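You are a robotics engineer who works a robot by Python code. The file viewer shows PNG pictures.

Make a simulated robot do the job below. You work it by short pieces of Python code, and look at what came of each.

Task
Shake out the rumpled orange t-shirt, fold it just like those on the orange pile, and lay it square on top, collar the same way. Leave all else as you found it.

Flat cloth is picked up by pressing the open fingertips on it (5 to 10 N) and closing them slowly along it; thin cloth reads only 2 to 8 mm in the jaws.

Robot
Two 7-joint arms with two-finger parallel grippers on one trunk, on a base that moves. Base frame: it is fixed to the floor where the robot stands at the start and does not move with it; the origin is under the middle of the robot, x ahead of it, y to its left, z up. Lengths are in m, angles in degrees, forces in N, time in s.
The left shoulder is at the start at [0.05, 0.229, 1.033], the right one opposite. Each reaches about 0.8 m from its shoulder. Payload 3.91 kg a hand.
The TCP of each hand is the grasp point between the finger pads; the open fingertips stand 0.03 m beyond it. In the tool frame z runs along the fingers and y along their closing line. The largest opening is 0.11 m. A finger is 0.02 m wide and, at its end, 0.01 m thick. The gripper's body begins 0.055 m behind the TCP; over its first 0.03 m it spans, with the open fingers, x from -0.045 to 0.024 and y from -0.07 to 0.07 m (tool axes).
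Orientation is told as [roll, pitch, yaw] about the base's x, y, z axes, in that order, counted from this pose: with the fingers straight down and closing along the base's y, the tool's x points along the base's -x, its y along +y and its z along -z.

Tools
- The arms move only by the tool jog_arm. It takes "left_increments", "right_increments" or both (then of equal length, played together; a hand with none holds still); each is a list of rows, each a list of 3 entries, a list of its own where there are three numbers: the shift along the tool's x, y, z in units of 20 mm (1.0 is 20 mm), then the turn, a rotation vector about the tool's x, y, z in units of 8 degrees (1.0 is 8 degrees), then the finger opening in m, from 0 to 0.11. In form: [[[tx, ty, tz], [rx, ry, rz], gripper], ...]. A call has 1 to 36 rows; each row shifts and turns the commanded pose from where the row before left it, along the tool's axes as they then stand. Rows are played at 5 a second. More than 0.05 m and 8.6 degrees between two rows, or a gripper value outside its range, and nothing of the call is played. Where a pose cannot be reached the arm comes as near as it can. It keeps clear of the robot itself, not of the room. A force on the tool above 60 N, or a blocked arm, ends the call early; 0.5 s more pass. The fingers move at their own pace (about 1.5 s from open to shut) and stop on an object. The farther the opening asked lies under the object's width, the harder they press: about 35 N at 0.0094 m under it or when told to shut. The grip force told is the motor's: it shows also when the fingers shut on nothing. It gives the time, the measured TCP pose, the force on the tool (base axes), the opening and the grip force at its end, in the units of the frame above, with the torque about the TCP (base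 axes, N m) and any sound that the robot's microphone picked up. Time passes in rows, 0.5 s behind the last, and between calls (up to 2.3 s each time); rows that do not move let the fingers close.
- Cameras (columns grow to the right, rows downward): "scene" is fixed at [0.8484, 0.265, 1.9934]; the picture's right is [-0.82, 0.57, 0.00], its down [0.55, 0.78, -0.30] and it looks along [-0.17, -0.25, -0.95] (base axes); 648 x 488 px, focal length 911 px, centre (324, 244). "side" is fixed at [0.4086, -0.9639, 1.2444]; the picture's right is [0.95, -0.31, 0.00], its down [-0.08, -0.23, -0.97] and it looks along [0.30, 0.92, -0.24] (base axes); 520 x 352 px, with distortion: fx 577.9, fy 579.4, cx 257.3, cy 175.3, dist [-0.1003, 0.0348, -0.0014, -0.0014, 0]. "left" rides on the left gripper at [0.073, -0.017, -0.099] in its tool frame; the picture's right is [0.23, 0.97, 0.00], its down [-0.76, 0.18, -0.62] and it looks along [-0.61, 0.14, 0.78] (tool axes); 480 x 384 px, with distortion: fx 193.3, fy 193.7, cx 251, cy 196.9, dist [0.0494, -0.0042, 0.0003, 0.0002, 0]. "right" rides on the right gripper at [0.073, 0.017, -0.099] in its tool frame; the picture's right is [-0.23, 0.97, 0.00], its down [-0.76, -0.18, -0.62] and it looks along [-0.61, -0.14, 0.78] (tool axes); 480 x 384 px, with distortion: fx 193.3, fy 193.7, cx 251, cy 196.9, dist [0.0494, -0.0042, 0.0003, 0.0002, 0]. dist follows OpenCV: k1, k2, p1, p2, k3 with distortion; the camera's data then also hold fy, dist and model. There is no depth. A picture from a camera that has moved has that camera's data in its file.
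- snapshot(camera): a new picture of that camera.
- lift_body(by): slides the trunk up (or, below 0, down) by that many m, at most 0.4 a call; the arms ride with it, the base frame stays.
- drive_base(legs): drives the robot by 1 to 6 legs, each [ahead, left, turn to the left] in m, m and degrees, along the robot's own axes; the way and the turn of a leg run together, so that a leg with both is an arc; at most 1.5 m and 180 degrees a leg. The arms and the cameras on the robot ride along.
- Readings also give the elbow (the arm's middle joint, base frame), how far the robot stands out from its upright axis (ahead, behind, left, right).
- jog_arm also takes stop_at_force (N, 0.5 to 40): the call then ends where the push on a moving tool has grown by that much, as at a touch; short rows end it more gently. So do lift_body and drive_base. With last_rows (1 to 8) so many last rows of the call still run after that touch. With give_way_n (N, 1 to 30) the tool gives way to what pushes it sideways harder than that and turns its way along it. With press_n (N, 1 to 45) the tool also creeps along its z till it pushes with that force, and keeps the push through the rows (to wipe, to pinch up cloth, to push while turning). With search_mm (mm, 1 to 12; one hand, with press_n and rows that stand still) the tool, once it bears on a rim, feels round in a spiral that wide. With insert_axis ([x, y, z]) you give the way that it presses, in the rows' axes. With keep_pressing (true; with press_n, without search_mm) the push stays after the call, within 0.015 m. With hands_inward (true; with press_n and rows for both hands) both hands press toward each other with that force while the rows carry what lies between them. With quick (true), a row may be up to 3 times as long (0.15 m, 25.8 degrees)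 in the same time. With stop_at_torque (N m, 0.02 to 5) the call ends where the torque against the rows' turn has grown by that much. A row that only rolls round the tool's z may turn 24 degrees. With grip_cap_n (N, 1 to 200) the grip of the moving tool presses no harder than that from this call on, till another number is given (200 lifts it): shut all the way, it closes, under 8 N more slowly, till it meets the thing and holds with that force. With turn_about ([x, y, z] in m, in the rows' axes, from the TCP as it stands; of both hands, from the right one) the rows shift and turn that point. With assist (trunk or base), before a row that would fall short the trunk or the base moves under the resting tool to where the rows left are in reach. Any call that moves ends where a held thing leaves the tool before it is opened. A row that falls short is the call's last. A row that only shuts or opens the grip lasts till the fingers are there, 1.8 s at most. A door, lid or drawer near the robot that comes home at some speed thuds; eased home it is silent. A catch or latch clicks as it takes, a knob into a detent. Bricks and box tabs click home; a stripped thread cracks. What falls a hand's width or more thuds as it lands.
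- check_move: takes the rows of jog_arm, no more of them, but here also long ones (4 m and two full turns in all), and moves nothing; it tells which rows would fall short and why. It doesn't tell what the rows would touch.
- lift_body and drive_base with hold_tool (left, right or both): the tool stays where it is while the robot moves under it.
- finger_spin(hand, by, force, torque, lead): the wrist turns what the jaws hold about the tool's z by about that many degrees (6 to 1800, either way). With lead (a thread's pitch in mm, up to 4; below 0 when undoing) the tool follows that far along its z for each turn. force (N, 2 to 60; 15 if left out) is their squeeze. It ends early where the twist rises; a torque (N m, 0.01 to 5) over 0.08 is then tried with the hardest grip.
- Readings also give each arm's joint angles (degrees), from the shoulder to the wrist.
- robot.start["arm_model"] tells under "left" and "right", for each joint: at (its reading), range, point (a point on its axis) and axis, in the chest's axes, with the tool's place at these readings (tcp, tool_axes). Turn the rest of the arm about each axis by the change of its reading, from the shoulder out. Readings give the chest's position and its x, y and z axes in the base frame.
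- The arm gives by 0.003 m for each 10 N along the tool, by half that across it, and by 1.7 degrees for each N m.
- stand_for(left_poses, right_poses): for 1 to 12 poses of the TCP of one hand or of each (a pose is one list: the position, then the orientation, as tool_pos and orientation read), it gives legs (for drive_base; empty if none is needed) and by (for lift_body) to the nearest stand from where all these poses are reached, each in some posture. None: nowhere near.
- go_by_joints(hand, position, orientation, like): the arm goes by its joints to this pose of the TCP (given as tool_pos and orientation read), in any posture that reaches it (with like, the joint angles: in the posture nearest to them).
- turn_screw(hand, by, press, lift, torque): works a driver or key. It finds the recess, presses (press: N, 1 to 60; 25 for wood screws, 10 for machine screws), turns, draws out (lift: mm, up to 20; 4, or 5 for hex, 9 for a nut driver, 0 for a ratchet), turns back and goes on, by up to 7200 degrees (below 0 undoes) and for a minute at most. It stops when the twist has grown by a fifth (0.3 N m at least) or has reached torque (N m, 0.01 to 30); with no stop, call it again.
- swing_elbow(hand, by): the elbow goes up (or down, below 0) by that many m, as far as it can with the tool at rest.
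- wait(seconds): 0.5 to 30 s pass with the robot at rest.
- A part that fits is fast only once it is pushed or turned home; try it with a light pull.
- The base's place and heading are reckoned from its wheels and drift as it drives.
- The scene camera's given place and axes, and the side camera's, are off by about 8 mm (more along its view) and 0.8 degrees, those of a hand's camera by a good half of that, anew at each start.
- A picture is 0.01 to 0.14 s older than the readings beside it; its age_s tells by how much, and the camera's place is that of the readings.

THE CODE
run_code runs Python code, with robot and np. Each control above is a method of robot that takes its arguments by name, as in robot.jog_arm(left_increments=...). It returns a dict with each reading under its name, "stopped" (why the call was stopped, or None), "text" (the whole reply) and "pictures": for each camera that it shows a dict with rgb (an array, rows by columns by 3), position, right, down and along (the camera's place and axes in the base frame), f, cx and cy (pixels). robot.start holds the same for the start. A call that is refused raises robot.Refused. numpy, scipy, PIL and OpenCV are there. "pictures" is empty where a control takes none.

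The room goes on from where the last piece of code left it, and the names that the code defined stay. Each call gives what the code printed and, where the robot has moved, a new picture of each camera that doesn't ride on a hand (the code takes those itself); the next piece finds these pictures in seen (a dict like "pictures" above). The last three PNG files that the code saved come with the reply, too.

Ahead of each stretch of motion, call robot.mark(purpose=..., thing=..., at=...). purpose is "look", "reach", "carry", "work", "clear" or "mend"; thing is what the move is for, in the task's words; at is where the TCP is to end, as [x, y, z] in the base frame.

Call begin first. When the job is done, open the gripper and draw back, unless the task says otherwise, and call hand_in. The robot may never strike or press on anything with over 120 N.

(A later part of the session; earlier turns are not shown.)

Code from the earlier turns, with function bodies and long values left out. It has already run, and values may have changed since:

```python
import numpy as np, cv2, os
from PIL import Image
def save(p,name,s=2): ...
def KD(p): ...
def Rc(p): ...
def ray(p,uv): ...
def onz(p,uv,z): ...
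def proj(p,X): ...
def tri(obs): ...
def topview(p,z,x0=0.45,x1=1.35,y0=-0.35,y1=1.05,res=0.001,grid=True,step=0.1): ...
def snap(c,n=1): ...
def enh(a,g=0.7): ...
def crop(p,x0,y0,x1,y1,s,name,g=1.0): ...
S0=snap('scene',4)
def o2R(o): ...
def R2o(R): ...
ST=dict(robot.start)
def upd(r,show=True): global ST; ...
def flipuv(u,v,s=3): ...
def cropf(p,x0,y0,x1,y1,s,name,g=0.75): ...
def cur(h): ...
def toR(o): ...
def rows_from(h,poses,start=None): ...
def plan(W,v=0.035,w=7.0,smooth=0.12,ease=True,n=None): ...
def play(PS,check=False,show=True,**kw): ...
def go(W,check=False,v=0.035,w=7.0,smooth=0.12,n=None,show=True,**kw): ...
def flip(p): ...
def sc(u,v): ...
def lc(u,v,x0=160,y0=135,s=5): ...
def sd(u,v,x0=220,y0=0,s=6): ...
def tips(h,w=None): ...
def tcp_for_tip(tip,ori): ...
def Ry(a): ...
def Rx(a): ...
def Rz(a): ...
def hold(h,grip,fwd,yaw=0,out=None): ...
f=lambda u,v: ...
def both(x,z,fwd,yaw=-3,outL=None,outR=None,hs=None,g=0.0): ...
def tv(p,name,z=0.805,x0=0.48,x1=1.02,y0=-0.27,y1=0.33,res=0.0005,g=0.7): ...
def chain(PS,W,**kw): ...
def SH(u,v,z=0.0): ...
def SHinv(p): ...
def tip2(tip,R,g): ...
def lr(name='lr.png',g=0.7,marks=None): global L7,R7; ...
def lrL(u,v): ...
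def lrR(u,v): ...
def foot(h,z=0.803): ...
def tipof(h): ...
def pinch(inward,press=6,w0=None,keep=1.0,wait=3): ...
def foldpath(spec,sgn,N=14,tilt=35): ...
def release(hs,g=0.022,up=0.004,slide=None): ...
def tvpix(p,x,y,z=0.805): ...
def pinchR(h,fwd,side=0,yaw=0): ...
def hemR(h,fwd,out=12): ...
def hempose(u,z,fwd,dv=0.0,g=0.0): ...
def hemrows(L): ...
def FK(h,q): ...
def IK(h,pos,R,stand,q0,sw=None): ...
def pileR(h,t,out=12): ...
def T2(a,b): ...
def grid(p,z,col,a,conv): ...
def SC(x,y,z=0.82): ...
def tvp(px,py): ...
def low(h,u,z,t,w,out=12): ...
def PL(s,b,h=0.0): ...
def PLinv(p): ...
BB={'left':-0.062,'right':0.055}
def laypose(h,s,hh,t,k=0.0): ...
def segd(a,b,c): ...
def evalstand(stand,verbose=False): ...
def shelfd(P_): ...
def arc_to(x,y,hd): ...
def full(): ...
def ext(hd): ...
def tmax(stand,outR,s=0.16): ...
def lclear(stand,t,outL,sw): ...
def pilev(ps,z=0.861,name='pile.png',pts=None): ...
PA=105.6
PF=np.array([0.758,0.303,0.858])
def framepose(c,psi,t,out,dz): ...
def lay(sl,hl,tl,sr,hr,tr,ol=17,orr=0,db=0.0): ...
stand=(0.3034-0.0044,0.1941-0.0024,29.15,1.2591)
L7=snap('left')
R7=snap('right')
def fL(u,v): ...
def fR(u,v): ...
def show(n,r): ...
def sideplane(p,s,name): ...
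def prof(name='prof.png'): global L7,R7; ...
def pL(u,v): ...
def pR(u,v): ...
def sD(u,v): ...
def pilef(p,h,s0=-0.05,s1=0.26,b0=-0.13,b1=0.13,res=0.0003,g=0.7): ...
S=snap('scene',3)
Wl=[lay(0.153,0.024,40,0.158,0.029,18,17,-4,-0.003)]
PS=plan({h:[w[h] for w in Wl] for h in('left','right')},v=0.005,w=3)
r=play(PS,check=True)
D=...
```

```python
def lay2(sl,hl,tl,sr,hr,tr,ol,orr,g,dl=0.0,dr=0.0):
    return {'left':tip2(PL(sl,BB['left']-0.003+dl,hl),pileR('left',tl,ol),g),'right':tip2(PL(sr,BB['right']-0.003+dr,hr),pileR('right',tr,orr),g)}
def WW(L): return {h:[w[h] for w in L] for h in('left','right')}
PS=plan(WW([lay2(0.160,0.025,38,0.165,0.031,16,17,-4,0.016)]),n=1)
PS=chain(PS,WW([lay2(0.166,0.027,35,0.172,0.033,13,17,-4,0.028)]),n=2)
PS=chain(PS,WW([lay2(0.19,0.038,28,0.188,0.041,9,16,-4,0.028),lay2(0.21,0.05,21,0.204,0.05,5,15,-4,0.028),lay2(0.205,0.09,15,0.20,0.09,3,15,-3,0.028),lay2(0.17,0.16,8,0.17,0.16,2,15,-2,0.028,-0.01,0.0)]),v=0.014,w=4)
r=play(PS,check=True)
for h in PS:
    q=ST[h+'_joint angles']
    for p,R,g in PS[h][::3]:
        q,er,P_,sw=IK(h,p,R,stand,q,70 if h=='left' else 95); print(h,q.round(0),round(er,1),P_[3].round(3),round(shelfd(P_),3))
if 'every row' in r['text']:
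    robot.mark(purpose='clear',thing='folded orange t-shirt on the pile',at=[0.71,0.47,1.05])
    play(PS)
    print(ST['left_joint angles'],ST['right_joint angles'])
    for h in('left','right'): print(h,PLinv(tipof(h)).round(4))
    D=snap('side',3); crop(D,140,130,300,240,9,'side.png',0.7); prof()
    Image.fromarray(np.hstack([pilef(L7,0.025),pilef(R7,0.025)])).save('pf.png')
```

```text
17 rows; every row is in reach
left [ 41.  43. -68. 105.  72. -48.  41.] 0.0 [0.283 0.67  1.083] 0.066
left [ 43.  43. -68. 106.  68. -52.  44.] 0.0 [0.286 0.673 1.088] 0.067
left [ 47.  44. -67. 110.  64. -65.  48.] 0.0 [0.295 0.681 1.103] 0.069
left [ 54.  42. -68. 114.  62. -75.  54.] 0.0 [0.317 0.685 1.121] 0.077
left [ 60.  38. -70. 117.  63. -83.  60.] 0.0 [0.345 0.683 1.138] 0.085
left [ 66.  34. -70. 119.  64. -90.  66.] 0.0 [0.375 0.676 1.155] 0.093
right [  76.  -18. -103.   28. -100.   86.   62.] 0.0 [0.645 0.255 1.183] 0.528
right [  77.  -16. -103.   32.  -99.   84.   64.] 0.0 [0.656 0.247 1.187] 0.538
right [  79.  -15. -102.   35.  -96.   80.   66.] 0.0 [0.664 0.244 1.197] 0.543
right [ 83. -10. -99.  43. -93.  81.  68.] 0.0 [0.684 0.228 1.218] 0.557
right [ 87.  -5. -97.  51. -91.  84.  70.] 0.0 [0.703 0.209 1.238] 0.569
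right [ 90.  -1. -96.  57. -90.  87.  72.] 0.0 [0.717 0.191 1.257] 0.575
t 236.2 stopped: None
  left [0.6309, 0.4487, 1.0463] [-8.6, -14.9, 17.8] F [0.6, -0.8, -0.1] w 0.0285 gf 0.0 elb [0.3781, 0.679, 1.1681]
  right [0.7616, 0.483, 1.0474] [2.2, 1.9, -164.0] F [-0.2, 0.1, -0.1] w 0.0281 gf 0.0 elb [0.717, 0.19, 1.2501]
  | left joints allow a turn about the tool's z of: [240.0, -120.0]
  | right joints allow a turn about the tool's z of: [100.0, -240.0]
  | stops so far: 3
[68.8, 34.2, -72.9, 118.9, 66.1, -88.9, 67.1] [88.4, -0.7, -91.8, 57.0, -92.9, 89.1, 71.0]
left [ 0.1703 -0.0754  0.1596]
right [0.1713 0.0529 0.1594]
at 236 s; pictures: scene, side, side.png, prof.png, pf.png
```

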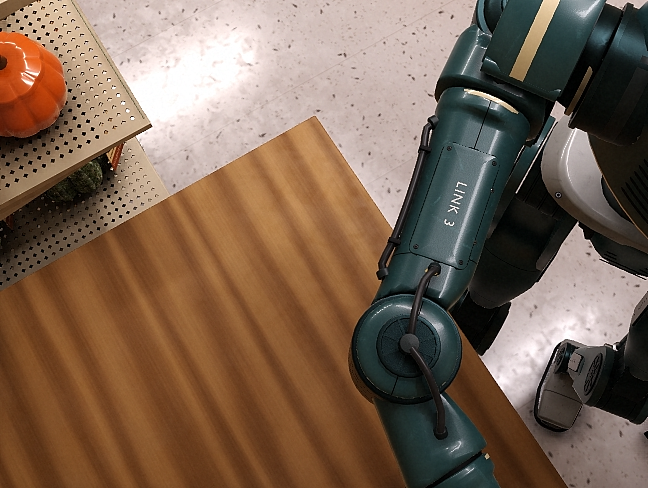

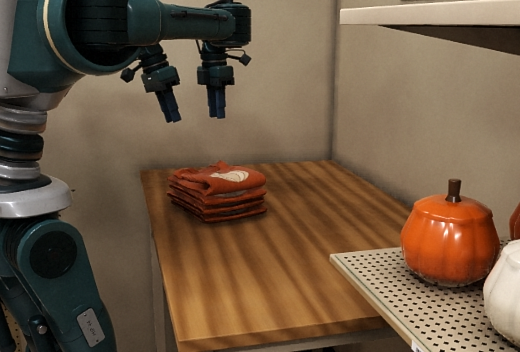

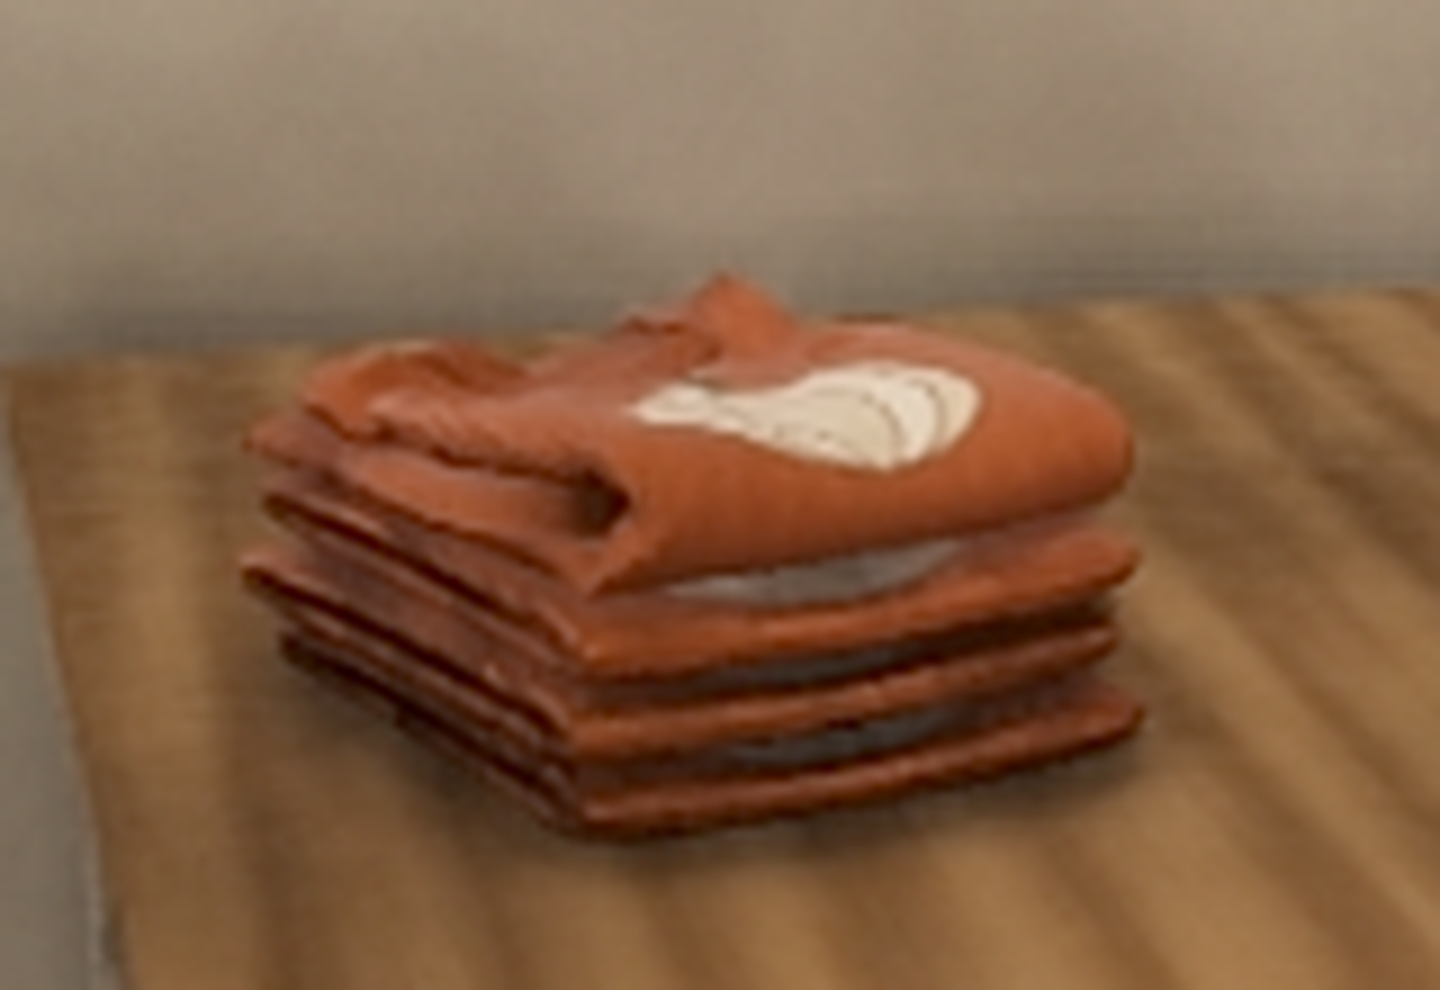

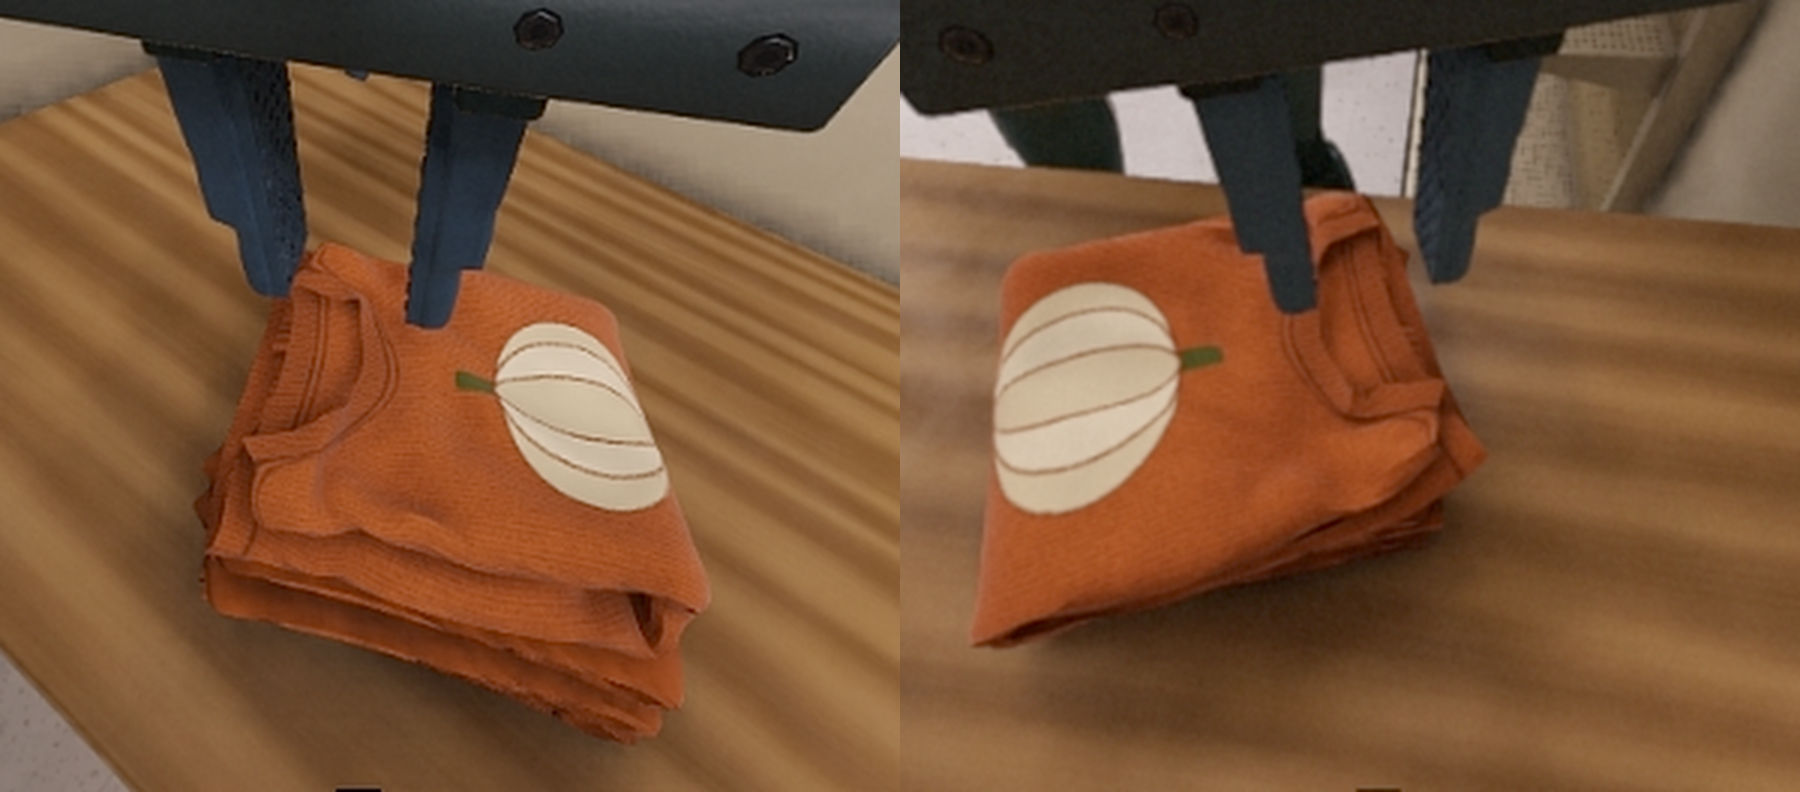

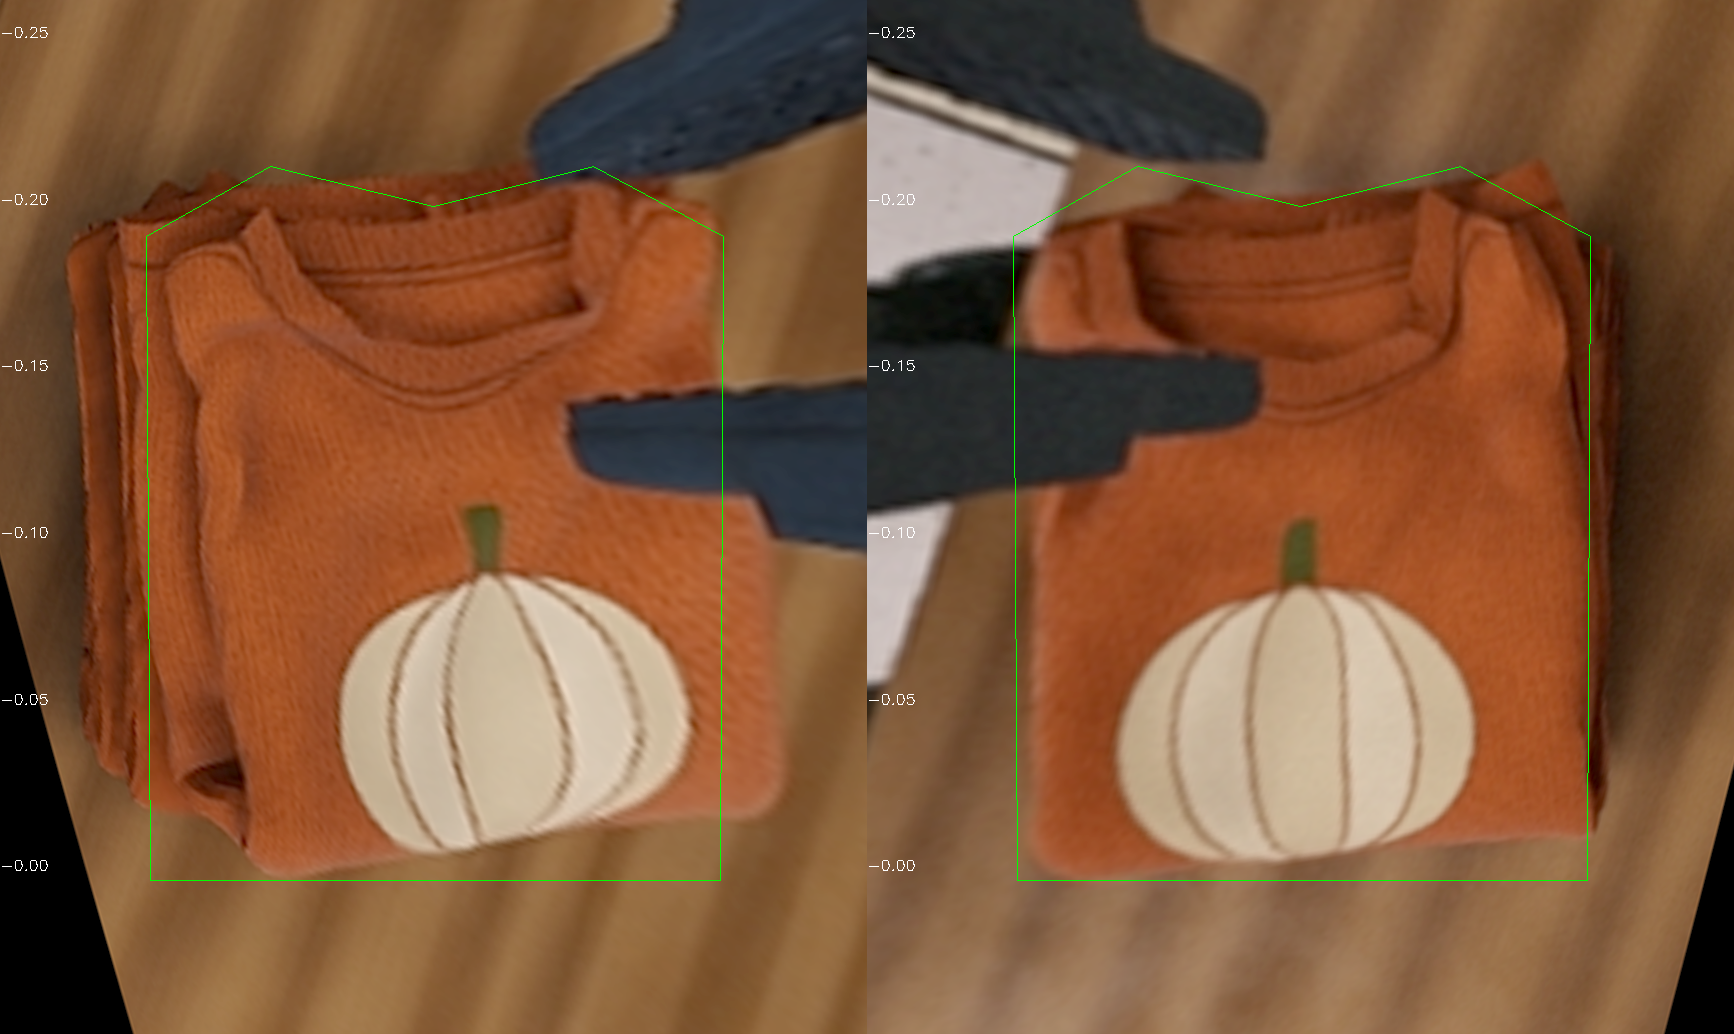

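```python
def sD(u,v): return sd(u,v,140,130,9)
show('stem top',tri([(L7,pL(457,380)),(R7,pR(1221,355))]))
show('stem base',tri([(L7,pL(496,387)),(R7,pR(1179,361))]))
show('neck near',tri([(L7,pL(244,439)),(R7,pR(1381,226))]))
show('neck far',tri([(L7,pL(293,279)),(R7,pR(1445,380))]))
show('hem near',tri([(L7,pL(206,553)),(D,sD(245,442))]))
show('hem far',tri([(R7,pR(1486,457)),(L7,pL(283,300))]))
show('shoulder far',tri([(L7,pL(326,243)),(D,sD(724,272))]))
show('shoulder far R',tri([(R7,pR(1440,430)),(D,sD(724,272))]))
show('near top corner',tri([(L7,pL(697,610)),(D,sD(630,500))]))
show('near low corner',tri([(L7,pL(660,657)),(D,sD(594,595))]))
show('pile near fold',tri([(L7,pL(682,705)),(D,sD(590,662))]))
show('far corner',tri([(R7,pR(973,642)),(D,sD(1134,450))]))
# dense height map from the two hand cameras by plane sweep
bs=np.arange(-0.1,0.1,0.001); ss=np.arange(0.23,-0.02,-0.001); B_,S_=np.meshgrid(bs,ss)
def warp(p,h):
    X=PF+(Rz(PA)@np.stack([S_.ravel(),-B_.ravel(),np.full(B_.size,h)])).T
    uv=proj(p,X).astype(np.float32).reshape(B_.shape+(2,)); return cv2.remap(p['rgb'],uv[...,0],uv[...,1],cv2.INTER_LINEAR).astype(np.float32)
ims=[]
for p,(x0,x1) in((L7,(165,360)),(R7,(85,280))):
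    ims.append(cv2.resize(enh(flip(p)[175:375,x0:x1],0.7),None,fx=5,fy=5,interpolation=cv2.INTER_LANCZOS4))
Image.fromarray(np.hstack(ims)).save('close.png')
Image.fromarray(np.hstack([sideplane(D,-0.002,'')[500:],sideplane(D,0.01,'')[500:]])).save('plane.png')
```

```text
stem top [0.108  0.0058 0.0354] [0.0022, 0.0022]
stem base [0.0901 0.0059 0.0394] [0.002, 0.002]
neck near [ 0.1957 -0.0515  0.0269] [0.0014, 0.0014]
neck far [0.2039 0.0394 0.0319] [0.0011, 0.0011]
hem near [ 0.1934 -0.0863  0.017 ] [0.0057, 0.0057]
hem far [ 0.216   0.065  -0.0157] [0.003, 0.003]
shoulder far [0.1935 0.0721 0.0436] [0.0067, 0.0067]
shoulder far R [0.1888 0.0687 0.0513] [0.0054, 0.0054]
near top corner [ 0.0111 -0.0586  0.0369] [0.0031, 0.0031]
near low corner [ 0.0146 -0.0681  0.0123] [0.0031, 0.0031]
pile near fold [ 0.0016 -0.0763 -0.0007] [0.0027, 0.0027]
far corner [0.0092 0.0926 0.0297] [0.0062, 0.0062]
Traceback (most recent call last):
  File "code113", line 23, in <module>
    Image.fromarray(np.hstack([sideplane(D,-0.002,'')[500:],sideplane(D,0.01,'')[500:]])).save('plane.png')
                               ~~~~~~~~~^^^^^^^^^^^^^
  File "code106", line 22, in sideplane
    X=PF+(Rz(PA)@np.stack([np.full(B_.size,s),-B_.ravel(),H_.ravel()])).T
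                 ~~~~~~~~^^^^^^^^^^^^^^^^^^^^^^^^^^^^^^^^^^^^^^^^^^^^^
ValueError: all input arrays must have the same shape
at 236 s; pictures: close.png
```

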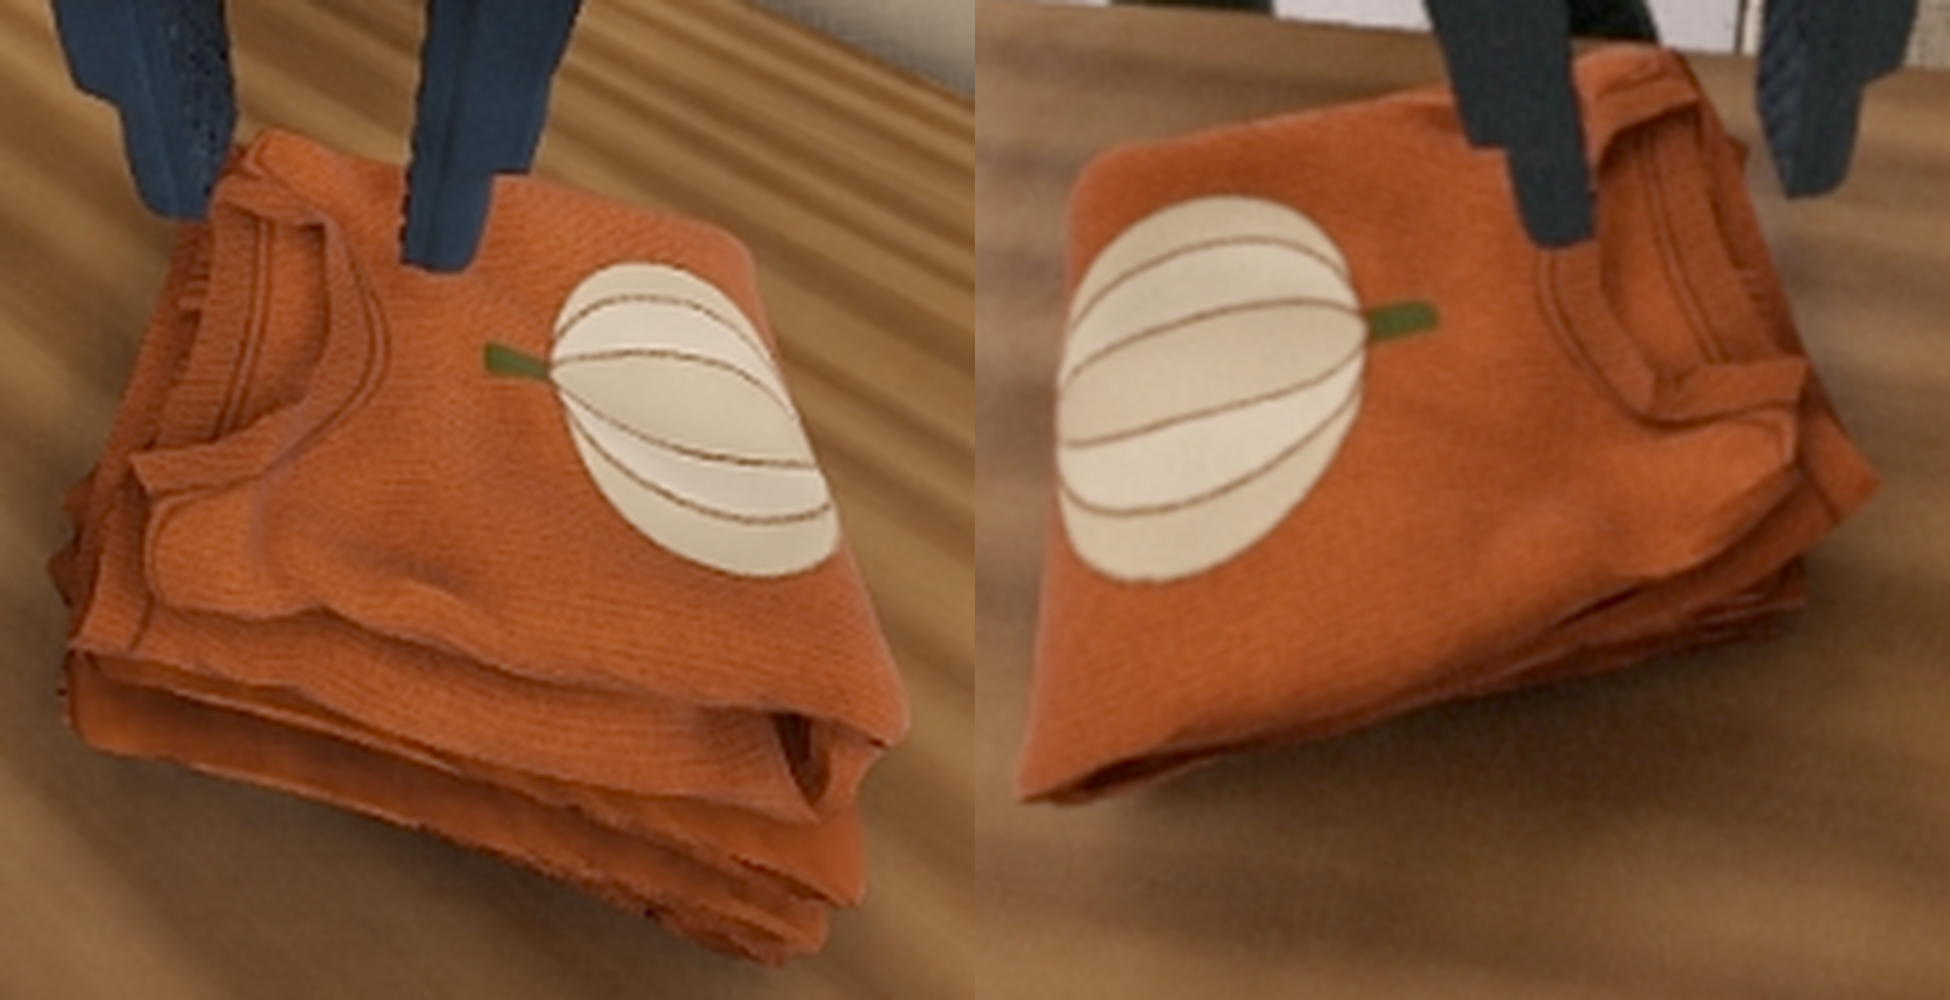

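```python
def pat(sl,bl,sr,br,hl,hr,g=0.028,tl=3,tr=2,ol=9,orr=0):
    return {'left':tip2(PL(sl,bl,hl),pileR('left',tl,ol),g),'right':tip2(PL(sr,br,hr),pileR('right',tr,orr),g)}
PS=plan(WW([pat(0.152,-0.061,0.156,0.064,0.05,0.052)]),v=0.025,w=4)
P2=chain(PS,WW([pat(0.158,-0.061,0.163,0.064,0.028,0.028),pat(0.163,-0.061,0.168,0.064,0.011,0.011)]),v=0.006,w=4)
r=play(P2,check=True)
if 'every row' in r['text']:
    robot.mark(purpose='work',thing='folded orange t-shirt: smooth its shoulders flat',at=[0.715,0.46,0.90])
    play(PS,show=False)
    r=play(plan(WW([pat(0.158,-0.061,0.163,0.064,0.028,0.028),pat(0.163,-0.061,0.168,0.064,0.011,0.011)]),v=0.006,w=4),stop_at_force=4)
    for h in('left','right'): print(h,PLinv(tipof(h)).round(4))
    D=snap('side',3); crop(D,140,130,300,240,9,'side.png',0.7); prof()
```

```text
15 rows; every row is in reach
t 240.1 stopped: None
  left [0.6514, 0.4432, 0.9005] [-3.2, -9.0, 16.1] F [0.4, -1.4, 2.4] w 0.0285 gf 0.0 elb [0.3941, 0.6422, 1.1139]
  right [0.7738, 0.4821, 0.9011] [2.3, -0.2, -164.3] F [0.6, -1.2, 3.5] w 0.0281 gf 0.0 elb [0.6831, 0.215, 1.1731]
  | left joints allow a turn about the tool's z of: [250.0, -150.0]
  | right joints allow a turn about the tool's z of: [110.0, -230.0]
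  | stops so far: 3
left [ 0.1621 -0.0603  0.0129]
right [0.167  0.0633 0.0131]
at 240 s; pictures: scene, side, side.png, prof.png
```

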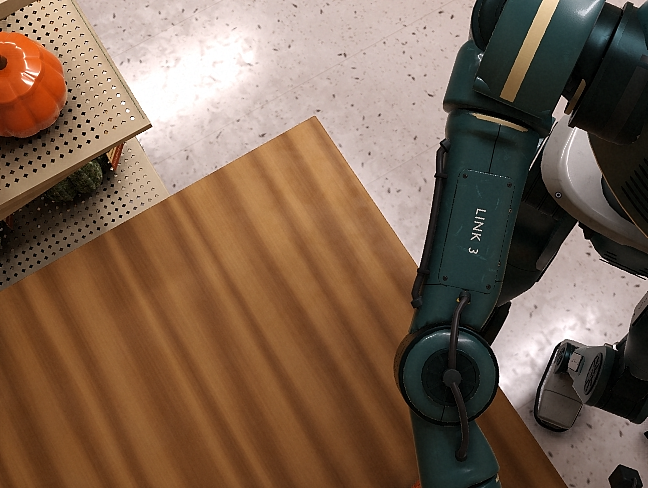

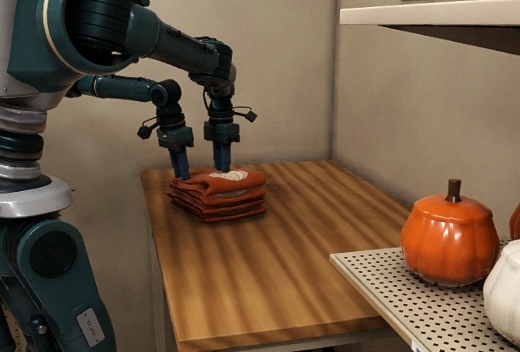

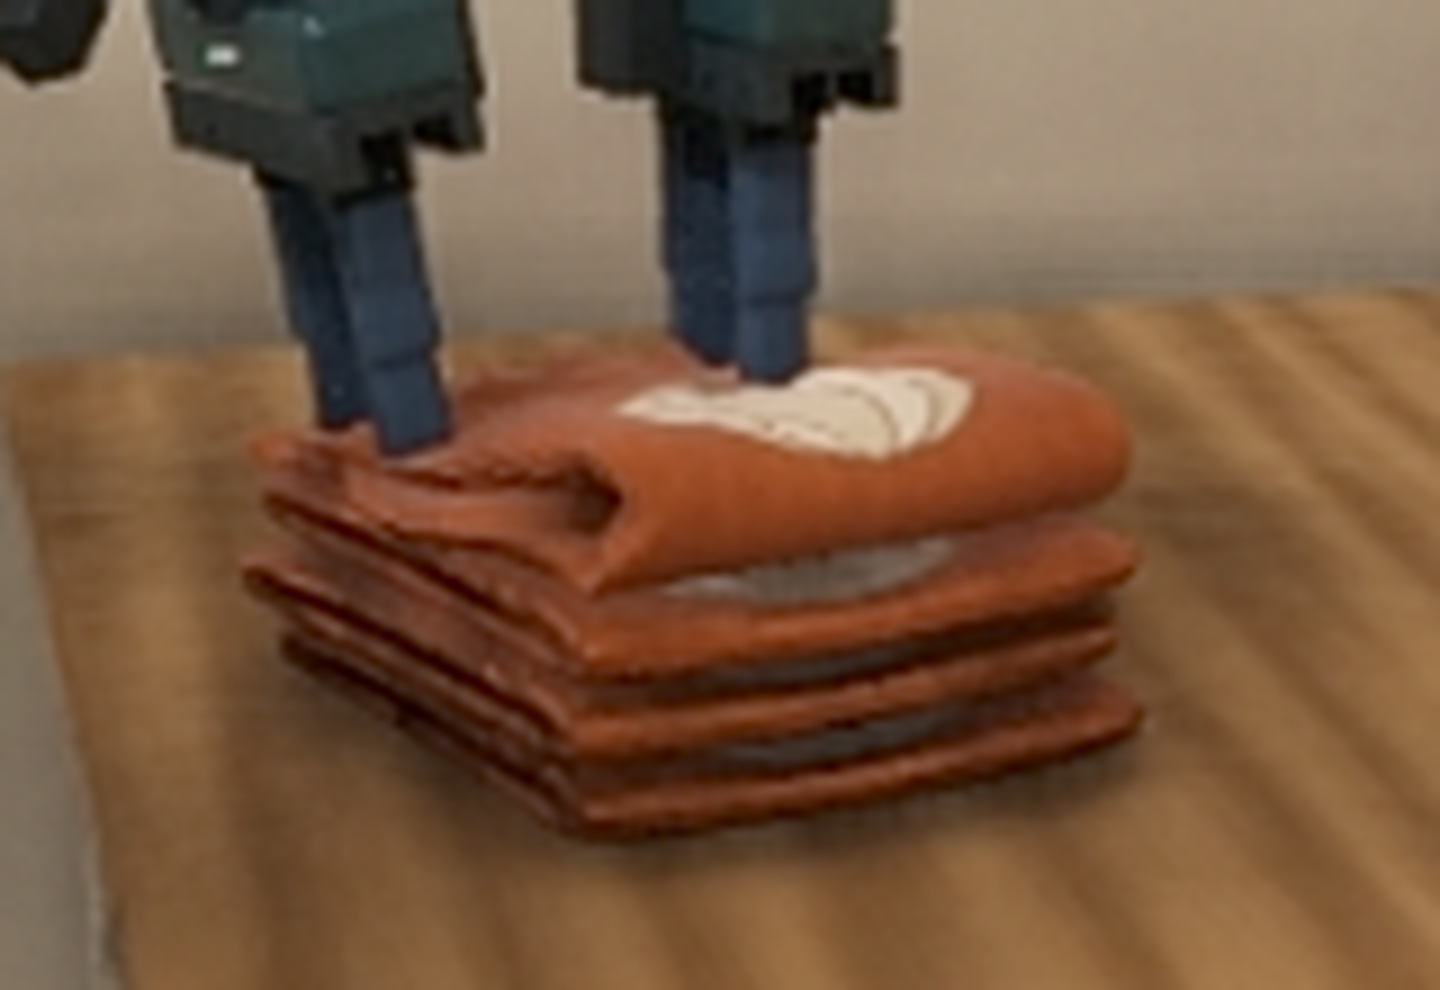

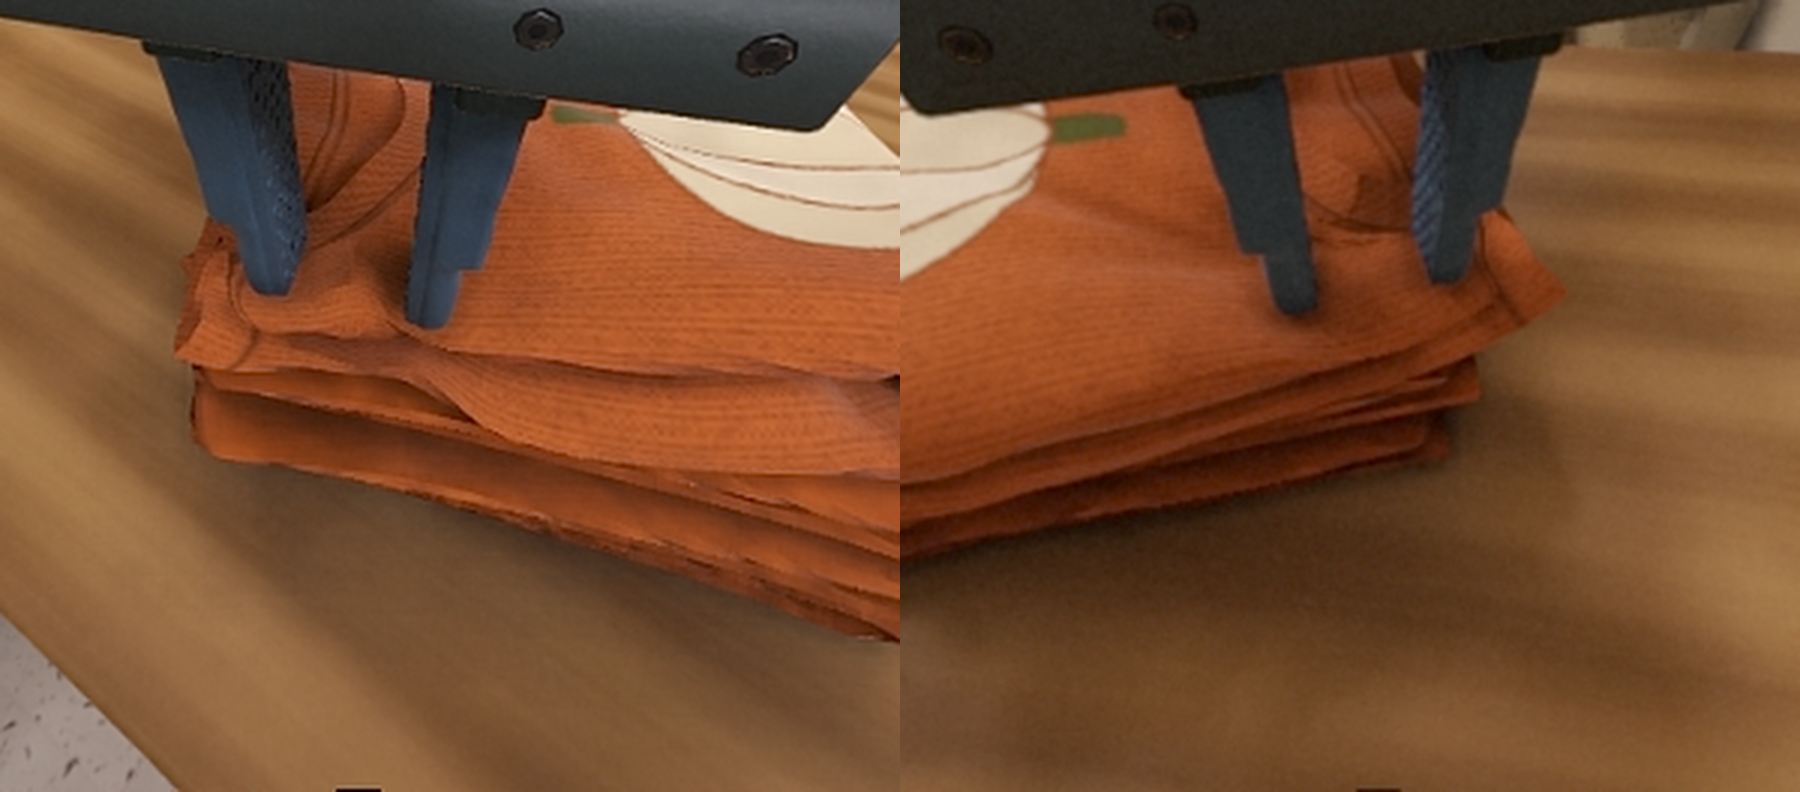

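```python
PS=plan(WW([pat(0.163,-0.061,0.168,0.064,0.04,0.04),pat(0.14,-0.058,0.145,0.062,0.075,0.075),pat(0.05,-0.05,0.055,0.062,0.08,0.08,ol=11)]),v=0.02,w=4)
r=play(PS,check=True)
if 'every row' in r['text']:
    robot.mark(purpose='work',thing='folded orange t-shirt: press its fold flat',at=[0.75,0.345,0.91])
    play(PS)
    for h in('left','right'): print(h,PLinv(tipof(h)).round(4))
    D=snap('side',3); crop(D,140,130,300,240,9,'side.png',0.7); full_=None; L7=snap('left'); R7=snap('right'); full()
```

```text
10 rows; every row is in reach
t 242.7 stopped: None
  left [0.6901, 0.3387, 0.965] [-2.9, -10.8, 16.2] F [0.2, -0.7, -0.1] w 0.0285 gf 0.1 elb [0.47, 0.5759, 1.13]
  right [0.8014, 0.3742, 0.9659] [1.9, 0.1, -164.9] F [0.0, -0.1, -0.1] w 0.0281 gf 0.0 elb [0.758, 0.0879, 1.2121]
  | left joints allow a turn about the tool's z of: [250.0, -130.0]
  | right joints allow a turn about the tool's z of: [100.0, -240.0]
  | stops so far: 3
left [ 0.0512 -0.0502  0.0776]
right [0.0559 0.061  0.0779]
at 243 s; pictures: scene, side, side.png, full.png
```

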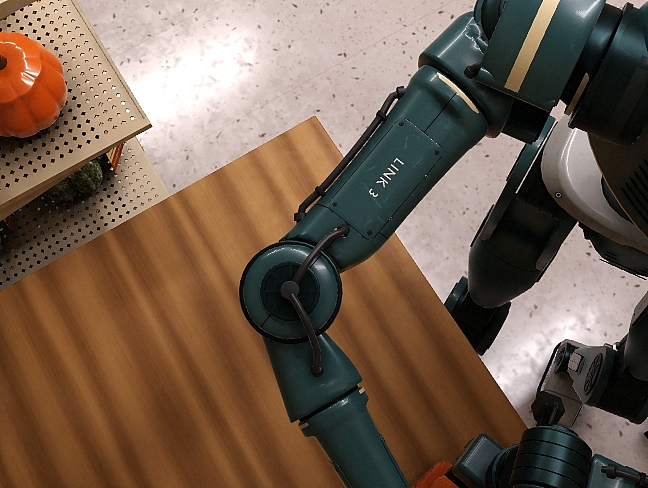

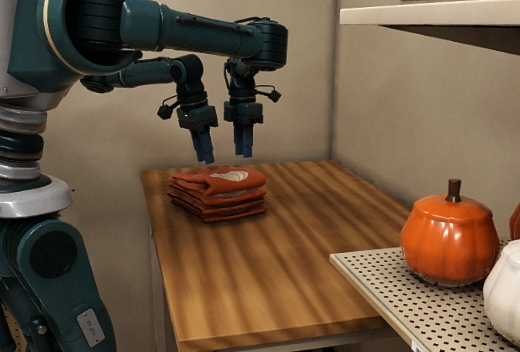

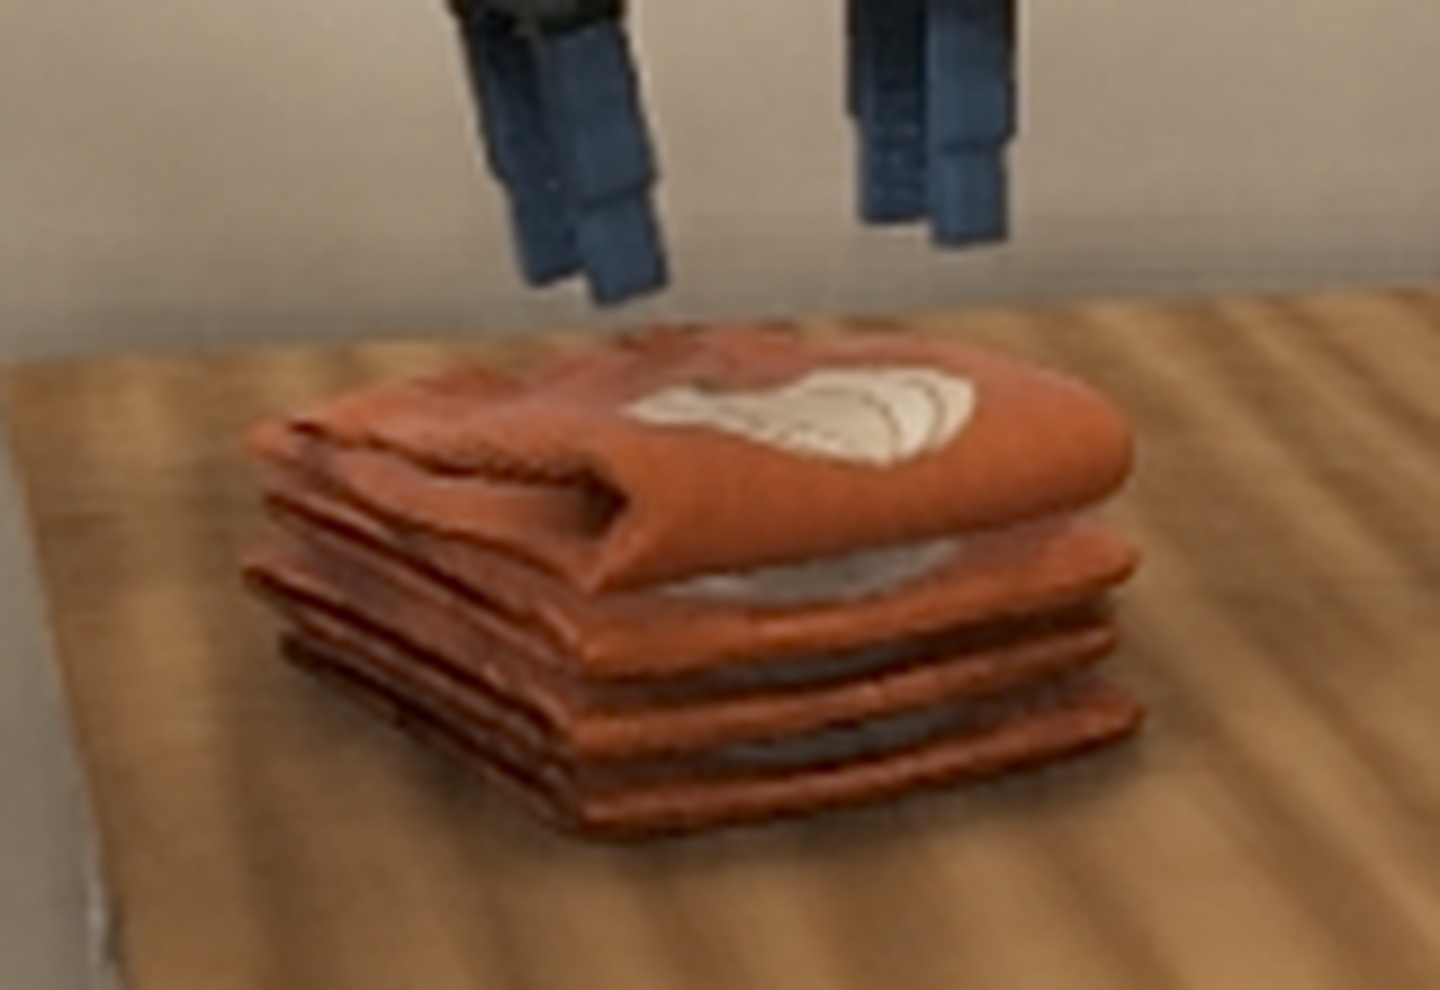

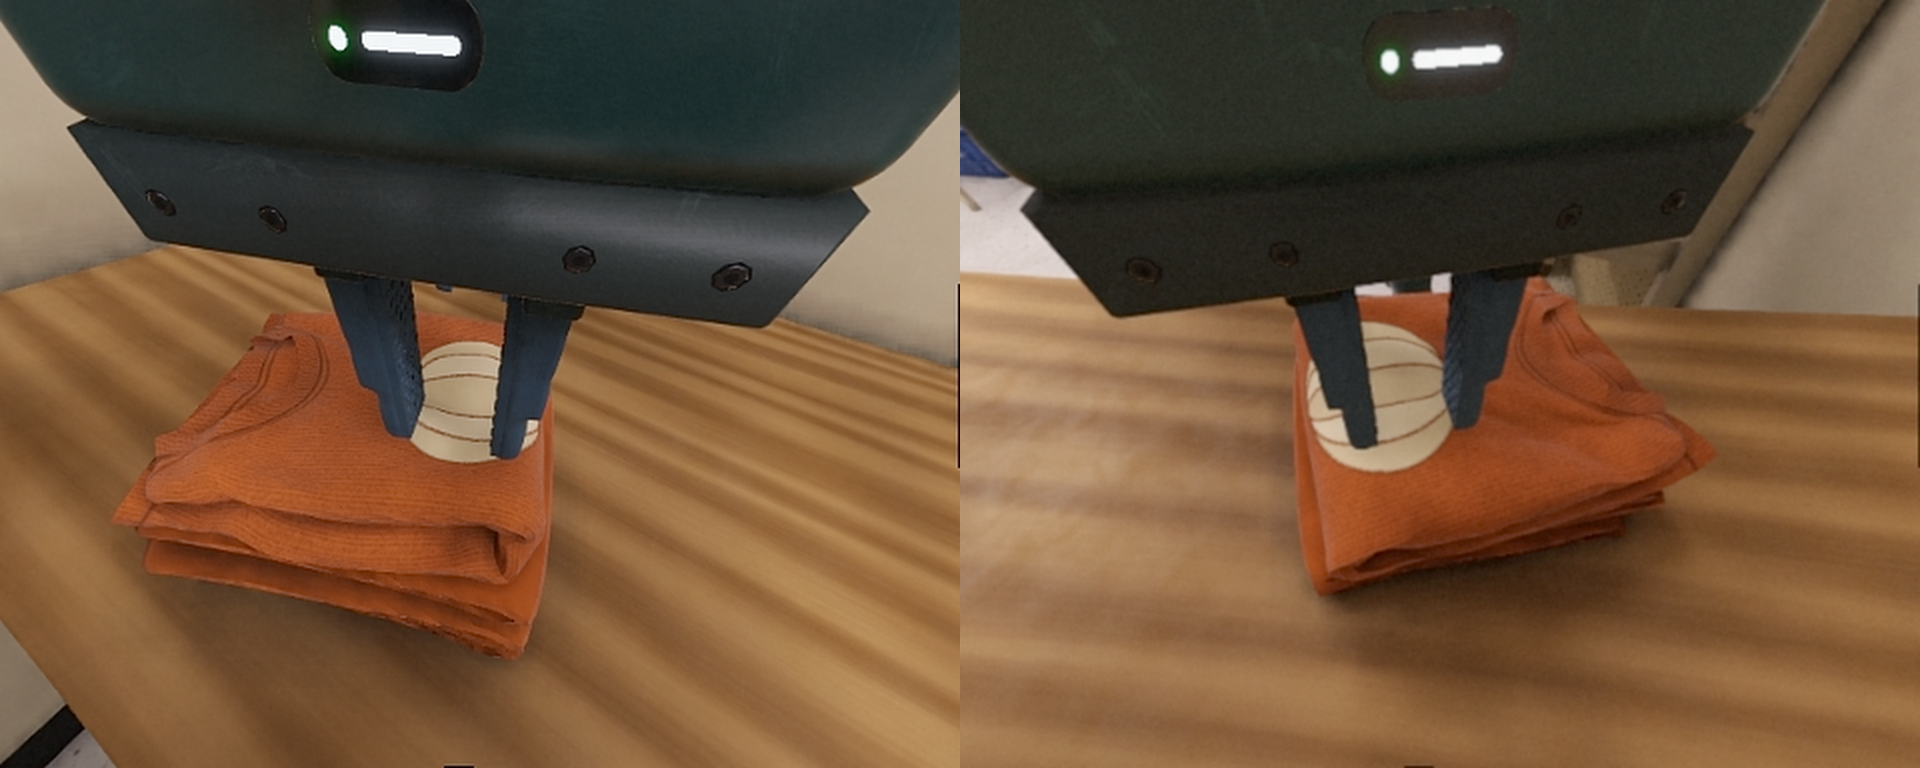

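```python
PS=plan(WW([pat(0.046,-0.047,0.050,0.062,0.048,0.048,ol=11),pat(0.042,-0.048,0.045,0.062,0.014,0.014,ol=11)]),v=0.008,w=4)
r=play(PS,check=True)
if 'every row' in r['text']:
    play(PS,stop_at_force=5)
    for h in('left','right'): print(h,PLinv(tipof(h)).round(4))
    D=snap('side',3); crop(D,140,130,300,240,9,'side.png',0.7); prof()
```

```text
10 rows; every row is in reach
t 245.9 stopped: None
  left [0.6946, 0.3296, 0.9032] [-2.9, -11.6, 16.1] F [0.6, -0.6, 2.4] w 0.0285 gf 0.0 elb [0.465, 0.5609, 1.106]
  right [0.8062, 0.3646, 0.9033] [1.8, 0.1, -164.3] F [-0.7, 0.4, 3.4] w 0.0281 gf 0.2 elb [0.7511, 0.088, 1.181]
  | left joints allow a turn about the tool's z of: [260.0, -130.0]
  | right joints allow a turn about the tool's z of: [100.0, -240.0]
  | stops so far: 3
left [ 0.0412 -0.0479  0.0159]
right [0.0454 0.063  0.0153]
at 247 s; pictures: scene, side, side.png, prof.png
```

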